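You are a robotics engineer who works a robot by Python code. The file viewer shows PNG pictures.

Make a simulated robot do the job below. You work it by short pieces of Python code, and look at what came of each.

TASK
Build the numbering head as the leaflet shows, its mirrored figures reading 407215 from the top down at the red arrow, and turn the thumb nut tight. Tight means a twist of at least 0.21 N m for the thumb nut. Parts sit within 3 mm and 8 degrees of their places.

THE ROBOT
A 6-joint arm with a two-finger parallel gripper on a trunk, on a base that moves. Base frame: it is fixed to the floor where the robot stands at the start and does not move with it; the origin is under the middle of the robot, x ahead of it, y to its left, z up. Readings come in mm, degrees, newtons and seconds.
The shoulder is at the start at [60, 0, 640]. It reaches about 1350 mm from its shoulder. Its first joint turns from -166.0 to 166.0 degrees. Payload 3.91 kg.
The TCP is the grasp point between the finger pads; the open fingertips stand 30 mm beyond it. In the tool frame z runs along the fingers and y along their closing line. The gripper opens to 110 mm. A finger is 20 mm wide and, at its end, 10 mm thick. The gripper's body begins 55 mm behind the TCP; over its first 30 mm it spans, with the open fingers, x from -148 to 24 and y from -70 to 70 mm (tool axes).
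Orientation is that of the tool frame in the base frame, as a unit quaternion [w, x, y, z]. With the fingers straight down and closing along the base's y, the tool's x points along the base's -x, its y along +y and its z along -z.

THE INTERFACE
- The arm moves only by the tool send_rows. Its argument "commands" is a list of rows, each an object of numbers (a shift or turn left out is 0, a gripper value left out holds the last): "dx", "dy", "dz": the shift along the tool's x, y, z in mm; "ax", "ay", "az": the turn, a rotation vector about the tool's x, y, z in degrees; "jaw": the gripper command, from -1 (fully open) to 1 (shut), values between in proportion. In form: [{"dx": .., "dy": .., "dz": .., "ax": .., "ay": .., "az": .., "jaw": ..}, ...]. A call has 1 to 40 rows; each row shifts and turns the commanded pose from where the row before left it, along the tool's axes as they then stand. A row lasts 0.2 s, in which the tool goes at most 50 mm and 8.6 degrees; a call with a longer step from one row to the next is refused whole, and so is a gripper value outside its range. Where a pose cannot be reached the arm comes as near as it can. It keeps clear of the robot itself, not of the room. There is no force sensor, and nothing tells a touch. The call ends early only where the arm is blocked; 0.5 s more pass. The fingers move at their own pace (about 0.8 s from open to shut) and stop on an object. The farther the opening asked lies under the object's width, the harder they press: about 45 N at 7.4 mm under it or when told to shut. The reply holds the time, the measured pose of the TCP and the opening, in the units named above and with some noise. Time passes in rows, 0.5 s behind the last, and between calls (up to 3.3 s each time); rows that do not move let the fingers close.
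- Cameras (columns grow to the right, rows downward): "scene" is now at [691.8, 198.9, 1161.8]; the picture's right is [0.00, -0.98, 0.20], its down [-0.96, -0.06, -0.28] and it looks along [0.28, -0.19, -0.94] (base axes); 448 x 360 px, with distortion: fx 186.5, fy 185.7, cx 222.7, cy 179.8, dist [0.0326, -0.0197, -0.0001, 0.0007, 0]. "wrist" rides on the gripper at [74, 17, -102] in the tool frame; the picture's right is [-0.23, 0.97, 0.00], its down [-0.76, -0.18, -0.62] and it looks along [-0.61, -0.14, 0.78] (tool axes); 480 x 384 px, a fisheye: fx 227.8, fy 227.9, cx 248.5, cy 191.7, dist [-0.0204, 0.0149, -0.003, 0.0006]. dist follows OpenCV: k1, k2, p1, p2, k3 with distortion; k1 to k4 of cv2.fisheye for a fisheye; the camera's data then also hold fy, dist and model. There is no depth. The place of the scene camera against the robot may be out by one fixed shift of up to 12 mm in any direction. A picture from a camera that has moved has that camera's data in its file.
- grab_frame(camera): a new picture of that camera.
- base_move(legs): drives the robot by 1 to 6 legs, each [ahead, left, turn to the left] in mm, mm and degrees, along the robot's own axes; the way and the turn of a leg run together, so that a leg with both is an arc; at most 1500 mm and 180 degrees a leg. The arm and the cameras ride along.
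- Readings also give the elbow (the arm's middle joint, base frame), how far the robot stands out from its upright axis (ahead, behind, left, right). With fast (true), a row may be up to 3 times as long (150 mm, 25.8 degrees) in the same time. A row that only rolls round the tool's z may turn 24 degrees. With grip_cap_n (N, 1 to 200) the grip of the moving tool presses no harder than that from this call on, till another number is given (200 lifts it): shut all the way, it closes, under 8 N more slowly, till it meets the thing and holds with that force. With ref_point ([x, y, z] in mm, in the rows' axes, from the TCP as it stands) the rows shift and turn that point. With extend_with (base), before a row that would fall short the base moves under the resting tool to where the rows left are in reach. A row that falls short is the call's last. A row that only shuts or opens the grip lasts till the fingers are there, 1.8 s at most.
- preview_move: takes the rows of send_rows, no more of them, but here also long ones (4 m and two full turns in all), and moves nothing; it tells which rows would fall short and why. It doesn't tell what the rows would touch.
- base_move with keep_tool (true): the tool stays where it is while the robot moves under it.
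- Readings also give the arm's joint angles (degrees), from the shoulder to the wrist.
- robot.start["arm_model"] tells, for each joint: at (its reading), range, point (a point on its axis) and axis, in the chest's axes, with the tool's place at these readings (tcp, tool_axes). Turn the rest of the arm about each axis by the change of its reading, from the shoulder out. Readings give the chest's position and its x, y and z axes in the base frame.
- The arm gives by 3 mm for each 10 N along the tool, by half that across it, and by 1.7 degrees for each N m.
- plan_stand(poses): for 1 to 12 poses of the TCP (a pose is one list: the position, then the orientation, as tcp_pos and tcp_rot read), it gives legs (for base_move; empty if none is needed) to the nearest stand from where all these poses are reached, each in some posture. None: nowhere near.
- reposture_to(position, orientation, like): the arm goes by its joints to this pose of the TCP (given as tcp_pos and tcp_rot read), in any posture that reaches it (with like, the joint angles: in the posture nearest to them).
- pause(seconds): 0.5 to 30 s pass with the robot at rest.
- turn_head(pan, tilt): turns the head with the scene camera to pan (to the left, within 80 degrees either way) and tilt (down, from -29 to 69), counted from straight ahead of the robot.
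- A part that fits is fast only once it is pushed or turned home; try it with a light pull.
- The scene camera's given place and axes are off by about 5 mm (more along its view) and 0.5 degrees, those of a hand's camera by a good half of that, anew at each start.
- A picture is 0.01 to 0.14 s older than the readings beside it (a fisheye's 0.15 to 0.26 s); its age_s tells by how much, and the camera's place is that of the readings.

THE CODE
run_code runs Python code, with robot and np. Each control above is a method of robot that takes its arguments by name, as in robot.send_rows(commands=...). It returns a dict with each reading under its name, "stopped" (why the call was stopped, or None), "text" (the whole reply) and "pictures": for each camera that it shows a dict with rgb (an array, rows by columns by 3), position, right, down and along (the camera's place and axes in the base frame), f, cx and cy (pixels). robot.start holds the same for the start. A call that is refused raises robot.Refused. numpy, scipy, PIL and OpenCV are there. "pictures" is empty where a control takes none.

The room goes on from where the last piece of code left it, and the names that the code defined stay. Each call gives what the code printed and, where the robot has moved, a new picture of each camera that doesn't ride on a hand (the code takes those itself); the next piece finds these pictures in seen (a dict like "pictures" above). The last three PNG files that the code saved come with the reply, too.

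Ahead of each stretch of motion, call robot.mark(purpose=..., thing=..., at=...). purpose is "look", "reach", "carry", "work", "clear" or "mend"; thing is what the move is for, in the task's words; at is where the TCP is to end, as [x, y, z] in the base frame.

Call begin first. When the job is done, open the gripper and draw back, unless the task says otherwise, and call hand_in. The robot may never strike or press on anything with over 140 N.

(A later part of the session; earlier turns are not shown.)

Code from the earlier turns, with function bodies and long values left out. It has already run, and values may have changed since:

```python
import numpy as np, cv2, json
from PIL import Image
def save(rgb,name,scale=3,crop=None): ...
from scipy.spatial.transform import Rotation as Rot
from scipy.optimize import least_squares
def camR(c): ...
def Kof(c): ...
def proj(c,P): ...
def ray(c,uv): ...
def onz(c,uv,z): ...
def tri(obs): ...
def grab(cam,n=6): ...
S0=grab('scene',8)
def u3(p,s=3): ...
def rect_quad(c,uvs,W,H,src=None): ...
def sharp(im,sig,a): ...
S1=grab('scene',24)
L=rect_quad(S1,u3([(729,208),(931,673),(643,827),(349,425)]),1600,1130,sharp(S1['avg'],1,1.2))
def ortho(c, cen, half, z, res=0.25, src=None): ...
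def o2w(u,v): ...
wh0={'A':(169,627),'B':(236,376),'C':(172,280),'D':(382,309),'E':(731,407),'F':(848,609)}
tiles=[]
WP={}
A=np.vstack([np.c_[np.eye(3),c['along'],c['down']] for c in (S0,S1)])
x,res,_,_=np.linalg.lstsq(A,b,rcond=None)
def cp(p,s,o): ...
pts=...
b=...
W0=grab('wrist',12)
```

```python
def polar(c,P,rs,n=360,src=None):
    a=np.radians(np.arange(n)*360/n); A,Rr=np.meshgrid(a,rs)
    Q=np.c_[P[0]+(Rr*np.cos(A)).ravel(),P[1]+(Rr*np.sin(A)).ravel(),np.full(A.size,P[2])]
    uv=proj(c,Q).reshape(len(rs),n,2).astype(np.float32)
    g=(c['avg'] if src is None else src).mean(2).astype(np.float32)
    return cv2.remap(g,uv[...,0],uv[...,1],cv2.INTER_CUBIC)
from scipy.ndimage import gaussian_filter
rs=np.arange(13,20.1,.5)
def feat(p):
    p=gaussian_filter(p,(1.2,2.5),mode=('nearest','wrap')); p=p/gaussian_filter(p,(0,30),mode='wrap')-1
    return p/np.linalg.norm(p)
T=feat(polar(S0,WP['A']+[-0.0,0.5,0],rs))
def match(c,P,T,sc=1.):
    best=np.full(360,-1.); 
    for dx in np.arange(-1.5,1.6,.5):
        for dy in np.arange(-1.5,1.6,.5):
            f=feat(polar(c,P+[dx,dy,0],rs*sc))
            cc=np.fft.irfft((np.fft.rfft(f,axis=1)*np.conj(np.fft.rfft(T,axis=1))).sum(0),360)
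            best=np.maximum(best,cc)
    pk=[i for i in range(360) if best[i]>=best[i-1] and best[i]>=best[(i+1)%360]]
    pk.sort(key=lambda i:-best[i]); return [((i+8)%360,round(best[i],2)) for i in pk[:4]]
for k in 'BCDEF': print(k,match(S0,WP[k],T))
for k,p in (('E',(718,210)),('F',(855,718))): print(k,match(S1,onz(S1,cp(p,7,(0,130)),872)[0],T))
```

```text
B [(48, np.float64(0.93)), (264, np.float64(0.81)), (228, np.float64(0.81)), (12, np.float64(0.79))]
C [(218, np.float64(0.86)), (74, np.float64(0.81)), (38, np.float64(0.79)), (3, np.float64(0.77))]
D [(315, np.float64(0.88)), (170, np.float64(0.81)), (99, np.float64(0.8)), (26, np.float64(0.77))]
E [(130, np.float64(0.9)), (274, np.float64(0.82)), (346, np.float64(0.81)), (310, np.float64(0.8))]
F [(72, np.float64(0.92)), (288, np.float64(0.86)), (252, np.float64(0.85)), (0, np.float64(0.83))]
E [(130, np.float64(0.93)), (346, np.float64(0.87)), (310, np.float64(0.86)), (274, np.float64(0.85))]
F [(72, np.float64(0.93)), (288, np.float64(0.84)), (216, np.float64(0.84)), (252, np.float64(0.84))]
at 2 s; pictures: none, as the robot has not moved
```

```python
def Rtool(psi,tilt=0):
    # psi: direction of the tool's -x in the base plane; tilt: about tool y
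    R0=np.diag([-1.,1,-1])
    return Rot.from_euler('z',psi,degrees=True).as_matrix()@R0@Rot.from_euler('y',tilt,degrees=True).as_matrix()
def q2R(q): return Rot.from_quat([q[1],q[2],q[3],q[0]]).as_matrix()
def yaw_of(R): return np.degrees(np.arctan2(R[1,1],R[0,1]))-90
CMD={'p':np.array([552.9,216.9,1123.7]),'R':q2R([-0.001,0.001,1.0,0.0005])}
def jaw_of(w): return float(np.clip(1-w/55.,-1,1))
def rows_to(poses,jaws=None):
    p,R=CMD['p'].copy(),CMD['R'].copy(); rows=[]
    for i,(p2,R2) in enumerate(poses):
        d=R.T@(p2-p); a=Rot.from_matrix(R.T@R2).as_rotvec(degrees=True)
        row=dict(dx=float(d[0]),dy=float(d[1]),dz=float(d[2]),ax=float(a[0]),ay=float(a[1]),az=float(a[2]))
        if jaws is not None and jaws[i] is not None: row['jaw']=float(jaws[i])
        rows.append(row); p,R=p2,R2
    return rows
def path(wps,v=40,w=7.5,blend=25,nmin=2):
    # wps: list of (p,R); smooth timing along the corner-rounded polyline
    P=[CMD['p']]+[np.array(x[0],float) for x in wps]; Rs=[CMD['R']]+[x[1] for x in wps]
    dense=[]
    for i in range(len(P)-1):
        rv=Rot.from_matrix(Rs[i].T@Rs[i+1]).as_rotvec()
        cost=max(np.linalg.norm(P[i+1]-P[i])/v,np.degrees(np.linalg.norm(rv))/w,1e-3)
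        m=max(2,int(cost*40))
        for t in np.arange(m)/m: dense.append((P[i]+(P[i+1]-P[i])*t,Rs[i]@Rot.from_rotvec(rv*t).as_matrix(),cost/m))
    dense.append((P[-1],Rs[-1],0))
    pp=np.array([d[0] for d in dense]); s=np.r_[0,np.cumsum([d[2] for d in dense])[:-1]]
    k=int(blend/v*40)
    if len(wps)>1 and k>1 and len(pp)>k+2:
        ext=np.vstack([2*pp[0]-pp[k:0:-1],pp,2*pp[-1]-pp[-2:-k-2:-1]])
        pp=np.stack([np.convolve(ext[:,j],np.ones(2*k+1)/(2*k+1),'valid') for j in range(3)],1)
    n=max(nmin,int(np.ceil(s[-1]+1.3)))
    vel=np.minimum(1,np.minimum(np.arange(n)+.7,n-np.arange(n)-.3)/2.0); u=np.cumsum(vel)/vel.sum()*s[-1]
    out=[]
    for x in u:
        p=np.array([np.interp(x,s,pp[:,j]) for j in range(3)]); i=min(np.searchsorted(s,x-1e-9),len(s)-1)
        out.append((p,dense[i][1]))
    out[-1]=(P[-1],Rs[-1]); return out
LAST={}
def send(poses,jaws=None,**kw):
    rows=rows_to(poses,jaws)
    r=robot.send_rows(commands=rows,**kw); LAST.clear(); LAST.update(r)
    CMD['p'],CMD['R']=poses[-1][0].copy(),poses[-1][1].copy()
    Rm=q2R(r['tcp_rot'])
    print('t',r['time_s'],'tcp',r['tcp_pos'],'err',np.array(r['tcp_pos'])-CMD['p'],'rot err',Rot.from_matrix(CMD['R'].T@Rm).as_rotvec(degrees=True),'yaw %.1f'%yaw_of(Rm),'w',r['width'],'stopped',r['stopped'])
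    return r
def go(wps,width=None,v=40,w=7.5,blend=25,**kw):
    ps=path(wps,v,w,blend)
    return send(ps,None if width is None else [jaw_of(width)]*len(ps),**kw)
def prev(wps):
    print(robot.preview_move(commands=rows_to([(np.array(p,float),R) for p,R in wps]))['text'])
robot.mark(purpose='look',thing='wheels and fingers',at=[552.9,216.9,1123.7])
r=robot.turn_head(pan=0,tilt=20); print(r['text'])
S2=grab('scene',8); print(S2['position'],S2['along'])
for z in (1000,980,960,940,890): prev([((985,372,z),Rtool(56))])
save(S2['rgb'],'s.png',3)
```

```text
time_s: 3.1
tcp_pos: [553.0, 216.8, 1123.6]
tcp_rot: [-0.001, 0.001, 1.0, 0.0]
width: 110.1
joint angles: [-23.8, -4.9, 0.0, 89.7, -0.1, 95.3, 23.8]
elbow: [53.8, -5.2, 1234.3]
robot x, y, heading: [1.8, 2.6, -0.0]
stands out: [669.0, 305.0, 305.0, 305.0]
chest position: [61.7, 0.8, 639.8]
chest axes: [[1.0, 0.0, -0.0024], [0.0, 1.0, -0.0007], [0.0024, 0.0007, 1.0]]
head pan, tilt: [0.0, 20.1]
[ 625.2  217.1 1146.1] [-0.34 -0.   -0.94]
every row is in reach
every row is in reach
every row is in reach
every row is in reach
every row is in reach
at 3 s; pictures: scene, s.png
```

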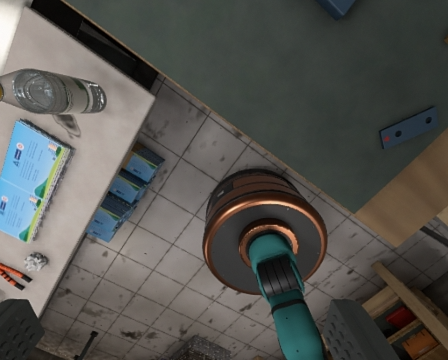

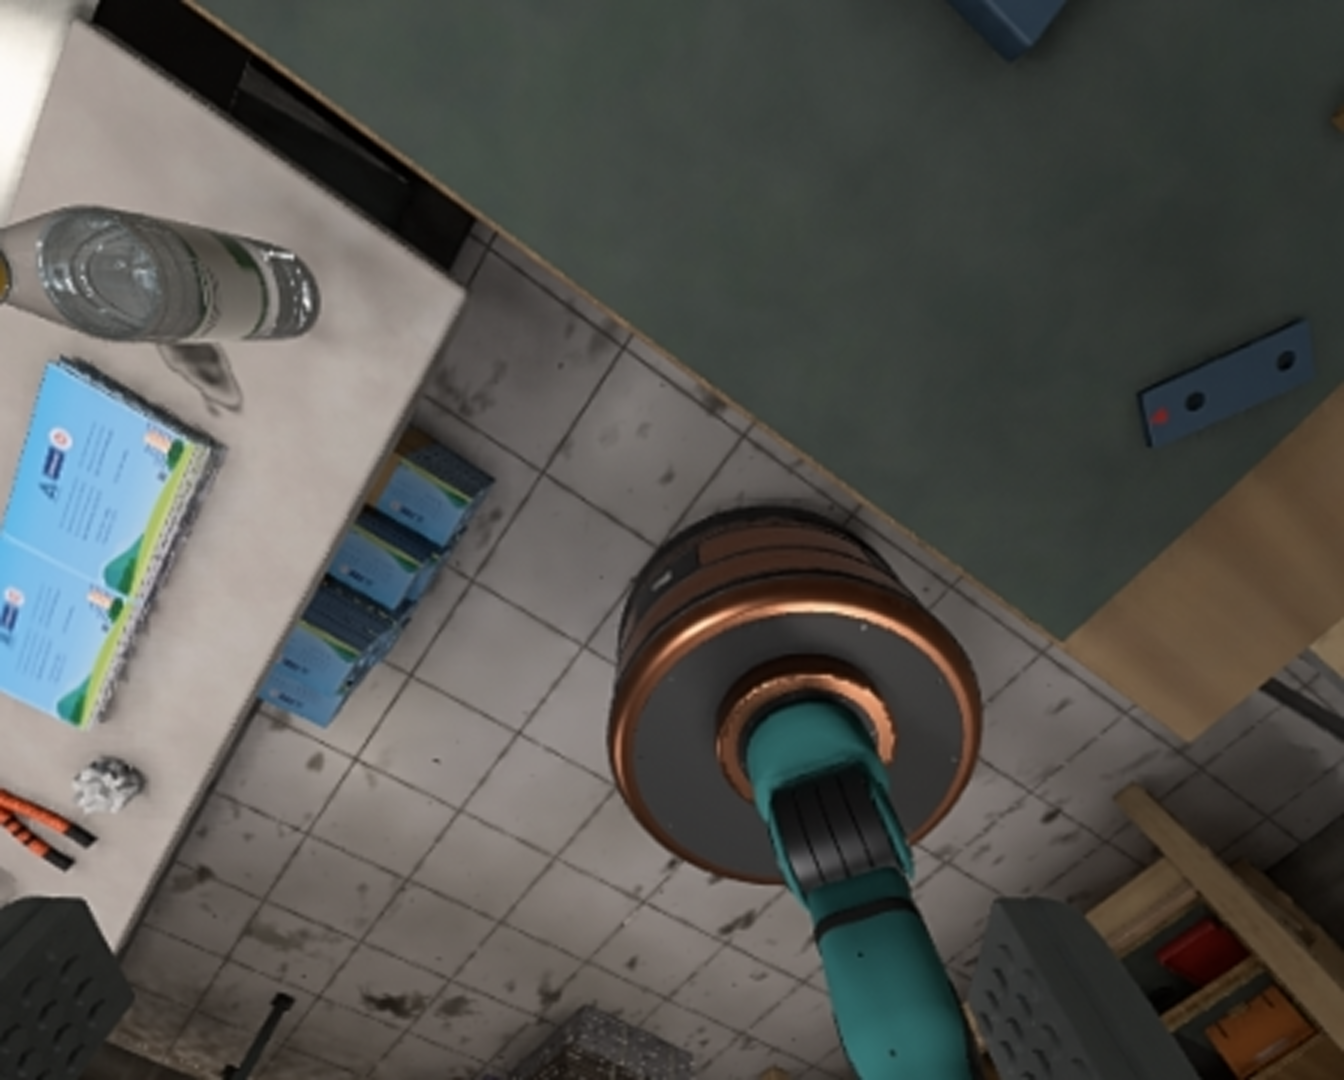

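```python
V={}
def snap(name,n=8,show=True):
    s=grab('scene',n); w=grab('wrist',n)
    V[name]=dict(s=s,w=w,p=np.array(LAST['tcp_pos']),R=q2R(LAST['tcp_rot']),cp=CMD['p'].copy(),cR=CMD['R'].copy(),width=LAST['width'])
    if show:
        save(np.clip(sharp(s['avg'],1,.5)*1.2,0,255).astype(np.uint8),'s.png',3); save(np.clip(sharp(w['avg'],1,.5)*1.2,0,255).astype(np.uint8),'w.png',3,(20,0,460,270))
    return V[name]
V['0']=dict(s=S0,w=W0,p=np.array([552.8,217,1123.8]),R=q2R([-0.001,0.001,1.0,0.001]))
robot.mark(purpose='reach',thing='first wheel (5)',at=[975,368,895])
r=go([((850,250,1040),Rtool(40))],width=60)
print(r['text'])
v=snap('1'); print(v['s']['position'],v['w']['position'])
```

```text
t 6.3 tcp [848.6, 249.3, 1043.0] err [-1.4 -0.7  3. ] rot err [-0.15  0.07  0.23] yaw 39.8 w 60.2 stopped None
time_s: 6.3
tcp_pos: [848.6, 249.3, 1043.0]
tcp_rot: [-0.001, -0.34, 0.94, 0.001]
width: 60.2
joint angles: [-17.5, 23.5, 0.0, 62.1, 0.0, 94.1, -22.3]
elbow: [327.2, 83.5, 1165.2]
joints allow a turn about the tool's z of: [190.0, -150.0]
robot x, y, heading: [1.8, 2.6, -0.0]
stands out: [959.0, 305.0, 349.0, 305.0]
chest position: [62.9, 0.5, 638.6]
chest axes: [[1.0, 0.0, -0.0047], [0.0, 1.0, -0.0012], [0.0047, 0.0012, 1.0]]
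head pan, tilt: [0.1, 20.1]
[ 904.2  295.3 1065.4] [ 780.6  214.  1145.8]
at 6 s; pictures: scene, s.png, w.png
```

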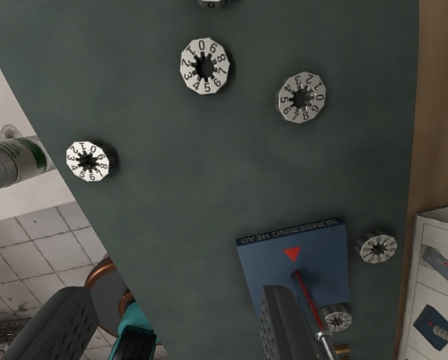

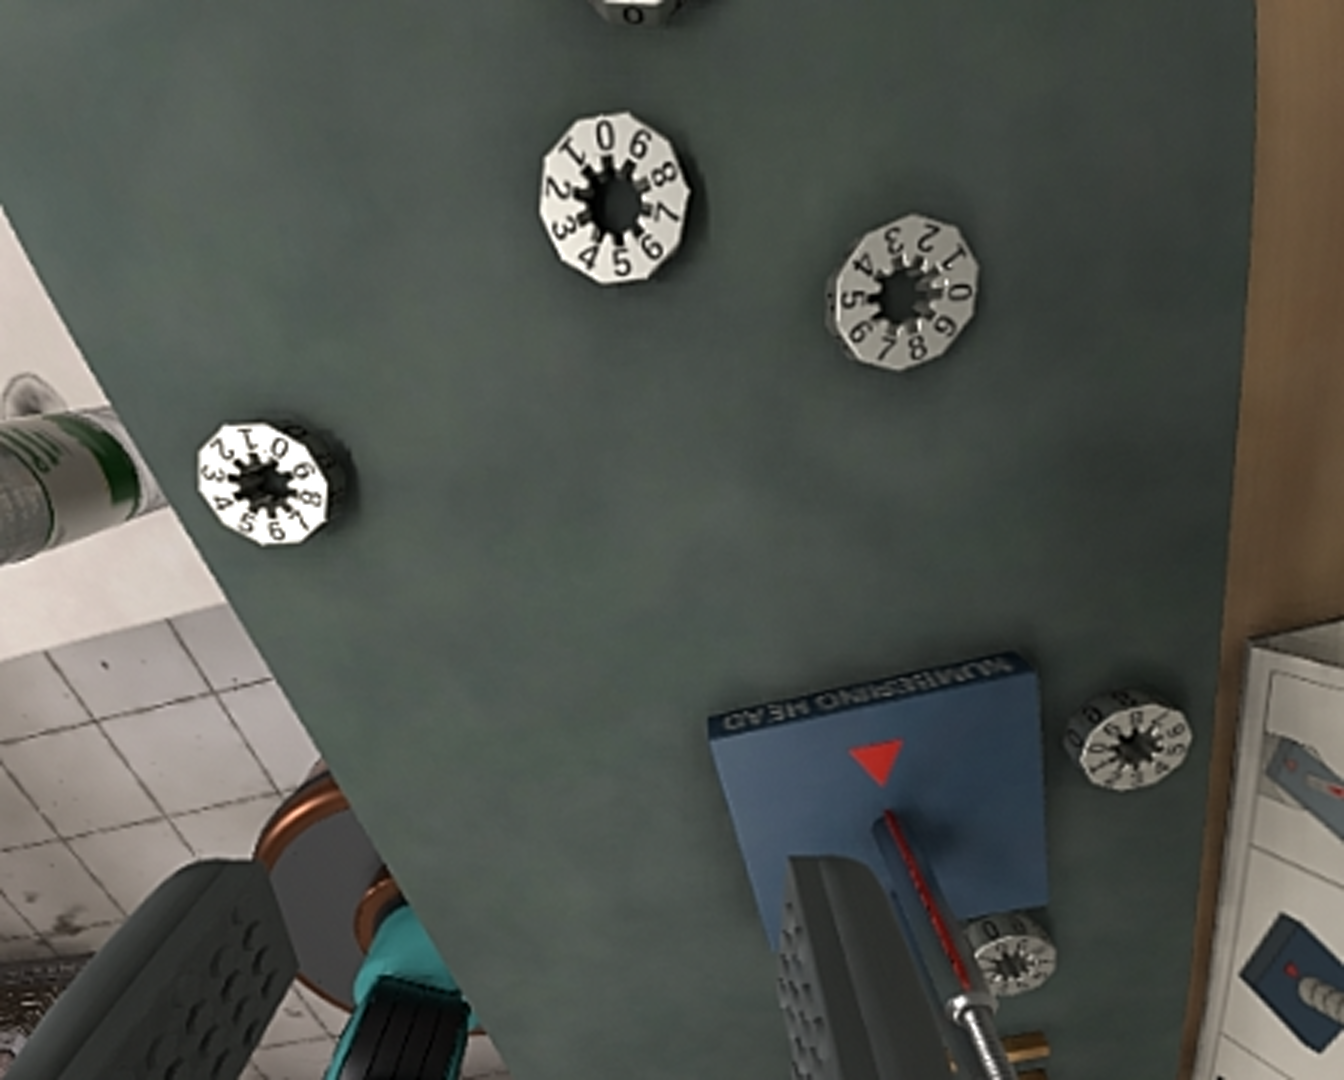

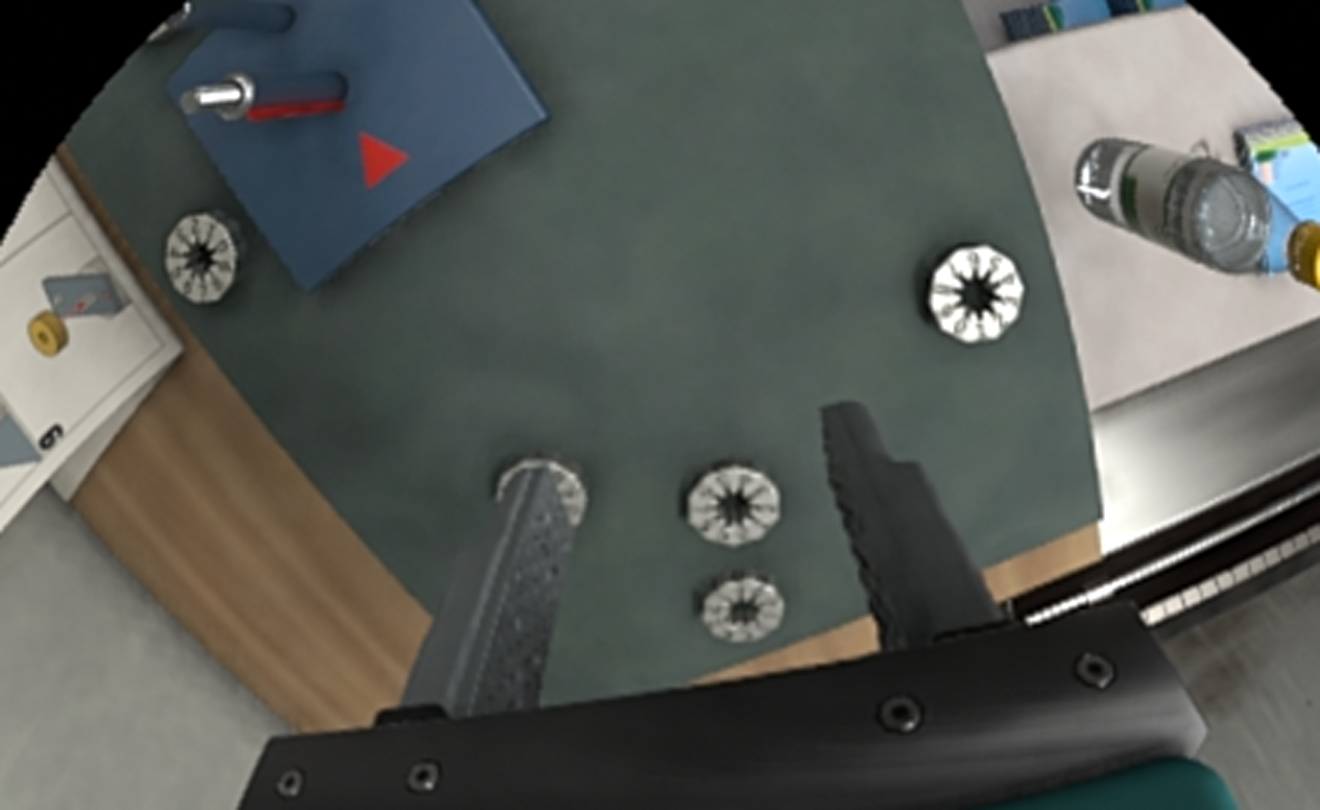

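```python
from scipy.ndimage import map_coordinates, spline_filter
def chan(c,kind='g'):
    key='_'+kind
    if key not in c:
        a=c['avg'].astype(float)
        g={'g':a.mean(2),'r':a[...,0]-(a[...,1]+a[...,2])/2,'b':a[...,2]-a[...,1],'y':(a[...,0]+a[...,1])/2-a[...,2]}[kind]
        c[key]=spline_filter(g,3)
    return c[key]
def samp(c,uv,kind='g'):
    sh=uv.shape[:-1]; uv=uv.reshape(-1,2)
    return map_coordinates(chan(c,kind),[uv[:,1],uv[:,0]],order=3,prefilter=False,mode='nearest').reshape(sh)
def edges(c,P,N,kind='g',sign=-1,rng=2.5):
    # P: 3d points, N: 3d outward normals. gives found pixel, pixel normal, strength
    uv=proj(c,P); t=proj(c,P+0.05*np.cross([0,0,1.],N))-uv if N.shape[1]==3 else None
    n=np.c_[t[:,1],-t[:,0]]; n/=np.linalg.norm(n,axis=1)[:,None]
    o=proj(c,P+0.05*N)-uv; n*=np.sign((n*o).sum(1))[:,None]
    return edges2(c,uv,n,kind,sign,rng)
def edges2(c,uv,n,kind='g',sign=-1,rng=2.5):
    s=np.arange(-rng,rng+.01,.05)
    q=uv[:,None]+s[None,:,None]*n[:,None]
    g=samp(c,q+.5*n[:,None],kind)-samp(c,q-.5*n[:,None],kind); g=np.abs(g) if sign==0 else g*sign
    i=g.argmax(1); st=g.max(1); st[(i==0)|(i==len(s)-1)]=0
    H,W=c['avg'].shape[:2]; st[(uv[:,0]<2)|(uv[:,1]<2)|(uv[:,0]>W-3)|(uv[:,1]>H-3)]=0
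    return uv+s[i][:,None]*n,n,st
def deca(x,z,faces=range(10)):
    cx,cy,ap,yaw=x; P=[];N=[]
    for k in faces:
        a=np.radians(yaw+36*k); n=np.array([np.cos(a),np.sin(a),0]); t=np.array([-n[1],n[0],0])
        for s in np.linspace(-.24,.24,5): P.append(np.array([cx,cy,z])+ap*n+ap*s*t); N.append(n)
    return np.array(P),np.array(N)
def fitwheel(c,uv,z,yaw,ap=21,faces=range(10)):
    x=np.r_[onz(c,uv,z)[0][:2],ap,yaw]
    for rng in (4,3,2,1.5):
        P,N=deca(x,z,faces); e,n,st=edges(c,P,N,rng=rng); w=(st>0.25*np.median(st))*1.
        f=lambda x:((proj(c,deca(x,z,faces)[0])-e)*n).sum(1)*w
        x=least_squares(f,x,loss='soft_l1',f_scale=.2).x
    return x,np.std(f(x)),proj(c,[x[0],x[1],z])[0]
def tripts(x,z):
    C=np.c_[x.reshape(-1,2),np.full(len(x)//2,z)]; P=[];N=[]; m=C.mean(0)
    for i in range(len(C)):
        a,b=C[i],C[(i+1)%len(C)]; n=np.cross(b-a,[0,0,1.]); n/=np.linalg.norm(n); n*=np.sign(n@(a-m))
        for s in np.linspace(.2,.8,9): P.append(a+(b-a)*s); N.append(n)
    return np.array(P),np.array(N)
def fitpoly(c,uvs,z,kind='r',sign=-1):
    x=onz(c,uvs,z)[:,:2].ravel()
    for rng in (2.5,1.5,1.5):
        P,N=tripts(x,z); e,n,st=edges(c,P,N,kind,sign,rng); w=(st>0.25*np.median(st))*1.
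        x0=x.copy(); f=lambda x:np.r_[((proj(c,tripts(x,z)[0])-e)*n).sum(1)*w,0.01*(x-x0)]
        x=least_squares(f,x,loss='soft_l1',f_scale=.2).x
    return proj(c,np.c_[x.reshape(-1,2),np.full(len(x)//2,z)])
CAM={'0s':S0,'0t':S1,'0u':S2,'0w':W0,'1s':V['1']['s'],'1w':V['1']['w']}
Z0={'A':8,'B':48,'C':218,'D':315,'E':130,'F':72}
OBS=[]
def uw(p): return cp(p,3,(20,0))
wo={'0s':{k:proj(S0,WP[k])[0] for k in 'ABCDEF'},'0t':{'E':cp((718,210),7,(0,130)),'F':cp((855,718),7,(0,130))},'0w':{'A':cp((1195,305),4,(40,110))},
'1s':{'A':u3((263,483)),'B':u3((614,199)),'D':u3((906,292)),'E':u3((1135,748))},'1w':{'A':uw((976,293)),'B':uw((733,505)),'C':uw((743,609)),'E':uw((201,257))}}
for cn,d in wo.items():
    for k,uv in d.items():
        x,e,p=fitwheel(CAM[cn],uv,875,Z0[k]); print(cn,k,x,round(e,2),p); OBS.append((cn,k,p,.15))
ao={'0s':[cp(p,8,(190,100)) for p in ((395,414),(336,319),(277,393))],'0t':[cp(p,7,(0,130)) for p in ((234,377),(210,249),(72,304))],
'1s':[u3(p) for p in ((883,787),(902,740),(849,749))],'1w':[uw(p) for p in ((358,131),(368,190),(410,157))],'0w':[cp(p,4,(40,110)) for p in ((744,462),(773,487),(789,455))]}
for cn,u in ao.items():
    p=fitpoly(CAM[cn],u,875); print(cn,(p-u).ravel())
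    for k,q in zip(('tip','a1','a2'),p): OBS.append((cn,k,q,.25))
```

```text
0s A [780.54 372.92  21.     7.05] 0.13 [ 59.55 169.08]
0s B [925.8  333.77  21.39  47.45] 0.16 [108.44  87.9 ]
0s C [981.79 371.    21.43 217.78] 0.17 [90.03 57.6 ]
0s D [963.68 249.21  21.44 312.9 ] 0.18 [163.95  77.78]
0s E [907.94  46.26  21.55 129.99] 0.18 [271.53 118.08]
0s F [790.45 -21.41  21.46  71.47] 0.18 [311.33 178.43]
0t E [901.09  47.66  20.9  129.85] 0.16 [102.62 159.5 ]
0t F [786.27 -18.94  20.86  70.79] 0.14 [122.08 231.99]
0w A [779.47 352.79  20.98   4.75] 0.36 [338.81 186.74]
1s A [776.13 371.91  21.06   6.32] 0.13 [ 87.3 161.6]
1s B [921.97 331.81  21.04  46.58] 0.13 [204.    66.93]
1s D [959.68 246.71  21.17 313.49] 0.12 [301.33  98.24]
1s E [903.44  44.81  21.24 128.74] 0.15 [378.1  249.06]
1w A [783.43 352.63  21.02   6.54] 0.13 [345.33  97.85]
1w B [926.83 312.45  21.22  46.95] 0.15 [264.25 168.66]
1w C [981.97 348.84  21.29 219.15] 0.25 [267.39 203.4 ]
1w E [907.79  28.25  21.37 129.28] 0.14 [86.09 85.91]
0s [-0.01  0.65  0.    0.31 -0.01 -0.14]
0t [-0.15 -0.33 -0.12  0.17 -0.4  -0.05]
1s [-0.29 -0.17  0.32 -0.47 -0.53  0.26]
1w [ 0.46  0.04 -0.21 -0.22 -0.35 -0.23]
0w [-4.39 -1.35 -0.1  -1.61 -0.09  0.82]
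at 6 s; pictures: none, as the robot has not moved
```

```python
OBS=[o for o in OBS if not(o[0]=='0w' and o[1] in('tip',))]
man={'cFL':{'0s':cp((403,120),8,(190,100)),'0t':cp((417,80),7,(0,130)),'1s':u3((1036,671)),'1w':uw((311,291))},
'cNL':{'0s':cp((60,524),8,(190,100)),'1s':u3((709,740)),'1w':uw((549,116)),'0w':cp((853,402),4,(40,110))},
'cNR':{'0s':cp((572,905),8,(190,100)),'0t':cp((213,975),7,(0,130)),'0w':cp((622,330),4,(40,110))},
'cFR':{'0t':cp((803,530),7,(0,130)),'1s':u3((1048,905)),'1w':uw((166,80))},
'stud':{'0s':cp((678,262),8,(190,100)),'0t':cp((530,343),7,(0,130)),'1w':uw((189,100))},
'sh':{'0s':cp((612,345),8,(190,100)),'0t':cp((470,385),7,(0,130)),'1w':uw((232,95)),'1s':u3((972,1010))},
'p2':{'0s':cp((853,452),8,(190,100)),'0t':cp((673,560),7,(0,130))},
'nut':{'0s':u3((1160,668)),'0t':u3((529,842)),'0w':cp((270,383),4,(40,110))},
'h1':{'0s':u3((1003,909)),'0u':u3((1195,401)),'0w':cp((327,152),4,(40,110))},
'h2':{'0s':u3((1058,864)),'0u':u3((1286,360)),'0w':cp((291,202),4,(40,110))},
'leafBL':{'0s':u3((821,298)),'0t':u3((349,425)),'1s':u3((1252,645)),'1w':uw((182,349))},
'leafBR':{'0s':u3((1306,652)),'0t':u3((643,827)),'0w':cp((158,408),4,(40,110))},
'leafTR':{'0t':u3((931,673)),'0w':cp((58,795),4,(40,110))},
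'matFL':{'0s':u3((421,18))},
'matNR':{'0u':u3((1062,642)),'0w':u3((263,205),2.5)},
}
del man['matFL']
for k,d in man.items():
    for cn,uv in d.items(): OBS.append((cn,k,uv,.7))
WCN=np.array([74,17,-102.])
def handR(v):
    return camR(v['w'])@RWT.T
# the wrist camera's given axes in the tool frame
RWT=np.mean([V[k]['R'].T@camR(V[k]['w']) for k in V],0); u_,_,vt=np.linalg.svd(RWT); RWT=u_@vt
print(RWT,[V[k]['R'].T@(V[k]['w']['position']-V[k]['p']) for k in V],[V[k]['R'].T@(V[k]['s']['position']-V[k]['p']) for k in V])
def corr(cn,cal,dv=None):
    c=dict(CAM[cn]); R=camR(c); u_,_,vt=np.linalg.svd(R); R=u_@vt; v=V[cn[:-1]]; p=c['position'].copy()
    if cn[-1]=='w': p=p+v['R']@cal[9:12]; R=R@Rot.from_rotvec(cal[12:15],degrees=True).as_matrix()
    else: p=p+v['R']@cal[0:3]+R@cal[3:6]; R=R@Rot.from_rotvec(cal[6:9],degrees=True).as_matrix()
    if dv is not None:
        Q=Rot.from_rotvec(dv[3:],degrees=True).as_matrix(); p=v['p']+Q@(p-v['p'])+dv[:3]; R=Q@R
    c['position']=p; c['right'],c['down'],c['along']=R.T
    return c
CAL=np.zeros(15); PT={}
def BA(extra=None,sv=(.3,.05),verbose=True):
    global CAL,DV
    names=sorted({o[1] for o in OBS}); vs=sorted({o[0][:-1] for o in OBS})
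    for n in names:
        if n not in PT:
            ob=[(corr(o[0],CAL),o[2]) for o in OBS if o[1]==n]
            PT[n]=tri(ob)[0] if len(ob)>1 else onz(ob[0][0],ob[0][1],875)[0]
    pri=np.r_[[10]*3,4,4,6,[.6]*3,[3]*3,[.35]*3]
    by={}
    for o in OBS: by.setdefault(o[0],[]).append(o)
    def f(x,show=False):
        cal=x[:15]; dv=dict(zip(vs,x[15:15+6*len(vs)].reshape(-1,6))); P=dict(zip(names,x[15+6*len(vs):].reshape(-1,3)))
        out=[cal/pri]+[d/np.repeat(sv,3) for d in dv.values()]
        for cn,os_ in by.items():
            c=corr(cn,cal,dv[cn[:-1]]); e=proj(c,[P[o[1]] for o in os_])-np.array([o[2] for o in os_])
            out.append((e/np.array([o[3] for o in os_])[:,None]).ravel())
            if show: print(cn,' '.join('%s(%.1f,%.1f)'%(o[1],*q) for o,q in zip(os_,e)))
        for grp in (list('ABCDEF'),['tip','a1','a2','cFL','cNL','cNR','cFR']):
            z=np.array([P[k][2] for k in grp if k in P]); out.append((z-z.mean())/.3)
        out.append((P['stud'][:2]-P['sh'][:2])/.3)
        if extra: out.append(extra(cal,dv,P,show))
        return np.concatenate(out)
    x0=np.r_[CAL,np.zeros(6*len(vs)),np.concatenate([PT[n] for n in names])]
    r=least_squares(f,x0,loss='soft_l1',f_scale=2.); x=r.x
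    sd=np.sqrt(np.diag(np.linalg.pinv(r.jac.T@r.jac)))
    CAL=x[:15]; DV=dict(zip(vs,x[15:15+6*len(vs)].reshape(-1,6)))
    if verbose: f(x,True)
    print('cost',r.cost,'cal',CAL,'\nsd',sd[:15]); print(DV)
    for n,p,s in zip(names,x[15+6*len(vs):].reshape(-1,3),sd[15+6*len(vs):].reshape(-1,3)):
        PT[n]=p
        if verbose: print(n,p,s)
BA()
```

```text
[[-0.23 -0.76 -0.61]
 [ 0.97 -0.17 -0.14]
 [ 0.   -0.62  0.78]] [array([  74.14,   16.06, -102.42]), array([  74.97,   16.63, -102.67])] [array([-138.96,  -17.75,  -38.31]), array([-72.13,  -0.15, -22.49])]
0s A(0.1,-0.2) B(-0.0,-0.0) C(0.0,0.1) D(0.0,-0.0) E(-0.0,-0.0) F(-0.1,-0.1) tip(-0.3,-0.1) a1(0.1,-0.1) a2(0.2,-0.0) cFL(-0.6,-0.2) cNL(-0.9,-0.1) cNR(-0.1,-0.6) stud(0.2,0.2) sh(0.6,-1.3) p2(0.0,0.0) nut(-0.1,-0.5) h1(-0.8,0.7) h2(-0.8,0.8) leafBL(-0.2,-0.4) leafBR(-0.1,-0.3)
0t E(0.1,0.1) F(0.1,0.1) tip(0.0,0.1) a1(-0.1,-0.1) a2(-0.2,-0.1) cFL(-0.1,-0.3) cNR(-0.4,-0.2) cFR(-0.2,0.9) stud(-0.2,0.2) sh(-0.1,-0.2) p2(-0.0,-0.0) nut(-0.3,0.4) leafBL(0.2,0.4) leafBR(-0.8,0.2) leafTR(-0.4,0.1)
0w A(0.8,-0.2) a1(-0.9,0.2) a2(-1.5,-0.4) cNL(-0.4,-0.3) cNR(-2.0,-0.4) nut(-0.6,0.2) h1(-0.4,-0.7) h2(-0.3,-0.8) leafBR(-1.1,0.4) leafTR(-0.3,0.4) matNR(0.7,-0.4)
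1s A(-0.0,0.1) B(0.1,0.1) D(-0.0,-0.0) E(0.0,0.0) tip(0.1,0.0) a1(-0.0,-0.1) a2(-0.0,-0.0) cFL(-0.5,0.5) cNL(-0.5,0.4) cFR(-0.4,0.2) sh(-0.2,-0.2) leafBL(-0.0,0.0)
1w A(-0.1,-0.0) B(0.2,0.1) C(0.0,0.1) E(0.2,0.0) tip(0.0,-0.0) a1(0.1,-0.1) a2(-0.0,0.2) cFL(-1.4,0.4) cNL(-0.8,0.4) cFR(-0.4,1.4) stud(-0.2,-0.1) sh(0.2,-0.2) leafBL(0.1,0.0)
0u h1(0.6,-1.1) h2(0.6,-1.0) matNR(0.6,0.0)
cost 59.749742534092164 cal [  5.43 -12.83  -3.45   5.89  -3.2    8.07  -0.08   0.3    0.3    1.2    0.61   0.31  -0.01  -0.38  -0.13] 
sd [1.2  2.85 2.97 1.09 1.17 0.79 0.11 0.12 0.07 1.53 2.36 2.88 0.12 0.11 0.12]
{'0': array([-0.01,  0.02, -0.08, -0.02,  0.02, -0.04]), '1': array([ 0.01, -0.02,  0.08,  0.02, -0.01,  0.04])}
A [783.44 354.23 866.88] [1.19 1.75 3.31]
B [930.98 313.45 866.75] [1.8  1.93 3.3 ]
C [987.79 350.62 866.91] [2.16 1.75 3.32]
D [969.2  226.92 866.86] [1.96 2.35 3.31]
E [911.44  20.13 866.89] [1.71 3.38 3.31]
F [791.02 -48.33 866.88] [1.3  3.72 3.32]
a1 [853.84 102.8  870.96] [1.45 2.96 3.31]
a2 [835.24 116.16 871.06] [1.37 2.9  3.31]
cFL [908.05  86.92 870.87] [1.78 3.1  3.32]
cFR [831.38 -20.41 870.94] [1.59 3.68 3.32]
cNL [801.41 163.55 870.92] [1.36 2.72 3.32]
cNR [726.52  56.32 870.97] [1.2  3.25 3.32]
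h1 [589.56 -52.82 867.55] [1.38 4.67 4.61]
h2 [608.1  -90.2  867.62] [1.35 5.25 4.83]
leafBL [976.12   1.48 846.93] [2.25 3.71 3.68]
leafBR [ 725.15 -331.72  858.49] [1.85 8.96 5.7 ]
leafTR [ 843.81 -407.3  1119.24] [ 4.26 11.81  3.94]
matNR [459.27 -19.02 871.03] [2.17 4.64 5.  ]
nut [ 712.98 -180.42  875.92] [1.54 5.89 4.75]
p2 [792.28  35.76 952.43] [1.95 3.81 4.88]
sh [816.7   70.95 941.3 ] [1.34 3.16 3.2 ]
stud [816.78  70.99 965.01] [1.35 3.16 3.26]
tip [831.08  90.64 870.93] [1.36 3.02 3.31]
at 6 s; pictures: none, as the robot has not moved
```

```python
def gam(a,g=.6,k=1.): return (255*np.clip(a*k/255,0,1)**g).astype(np.uint8)
def draw(c,name,scale,crop,polys=(),pts=(),g=.7,k=1.2,sh=.5):
    im=gam(sharp(c['avg'],1,sh),g,k)[crop[1]:crop[3],crop[0]:crop[2]]
    im=cv2.resize(im,None,fx=scale,fy=scale,interpolation=cv2.INTER_CUBIC).copy()
    T=lambda P:((proj(c,P)-np.array(crop[:2])+.5)*scale-.5)
    for P in polys: cv2.polylines(im,[np.int32(T(P)*16)],False,(0,255,0),1,cv2.LINE_AA,4)
    for P in pts:
        for q in T(P): cv2.circle(im,tuple(np.int32(q*16)),32,(255,255,0),-1,cv2.LINE_AA,4)
    if name: Image.fromarray(im).save(name)
    return im
def fingers(v,w):
    out=[]
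    for s in (-1,1):
        y=s*w/2; out.append(np.array([[-10,y,-20],[-10,y,30],[10,y,30],[10,y,-20]])); out.append(np.array([[-10,y,30],[-10,y+10*s,30],[10,y+10*s,30],[10,y,30]]))
    return [np.vstack([np.linspace(a,b,6) for a,b in zip(P[:-1],P[1:])])@v['R'].T+v['p'] for P in out]
draw(corr('1s',CAL),'a.png',4,(0,260,340,360),fingers(V['1'],60.2),g=.6,k=1.5)
draw(corr('1w',CAL),'b.png',6,(140,120,380,260),fingers(V['1'],60.2),g=.6,k=1.5)
draw(corr('0u',CAL),'c.png',3,(0,260,448,360),fingers(V['0'],110.1),g=.6,k=1.5)
```

```text
at 6 s; pictures: a.png, b.png, c.png
```

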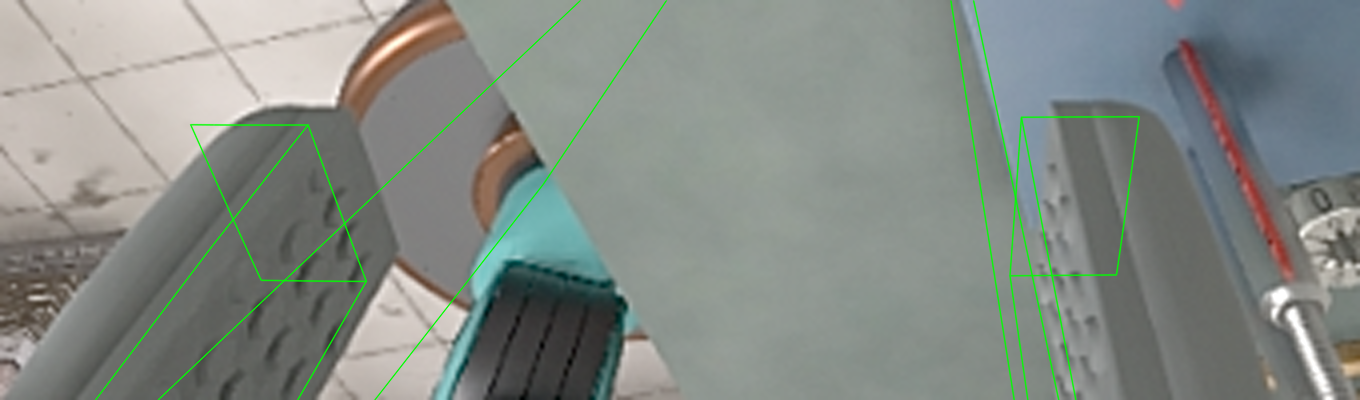

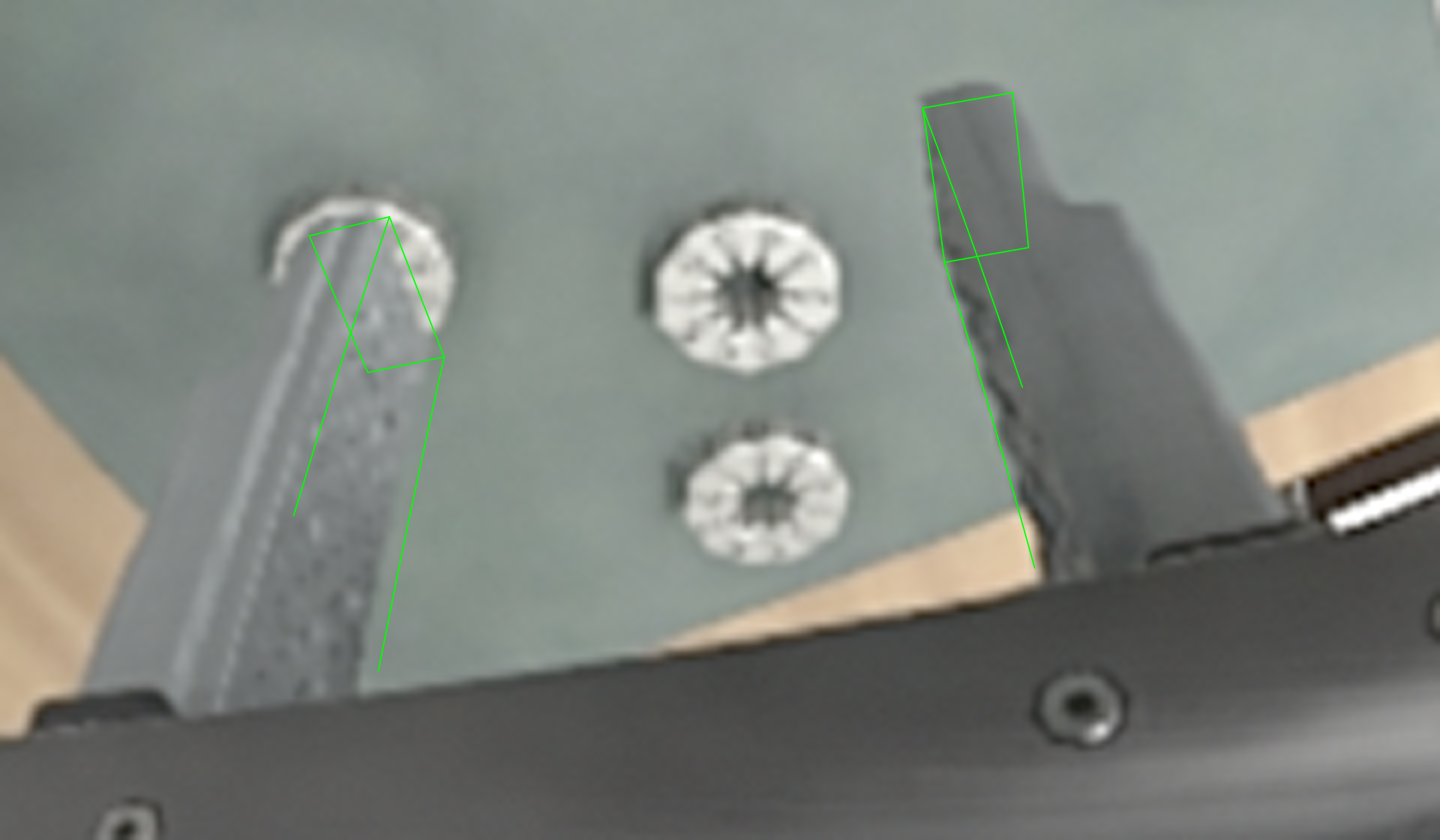

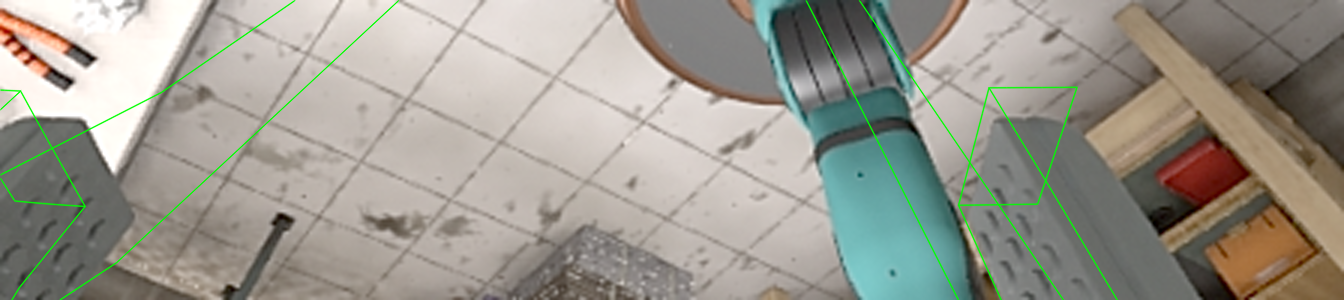

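```python
draw(corr('0w',CAL),'a.png',4,(100,110,440,260),fingers(V['0'],110.1),g=.6,k=1.5)
draw(corr('0u',CAL),'b.png',10,(0,280,90,360),g=.6,k=1.5)
draw(corr('0u',CAL),'c.png',10,(300,280,420,360),g=.6,k=1.5)
```

```text
at 6 s; pictures: a.png, b.png, c.png
```

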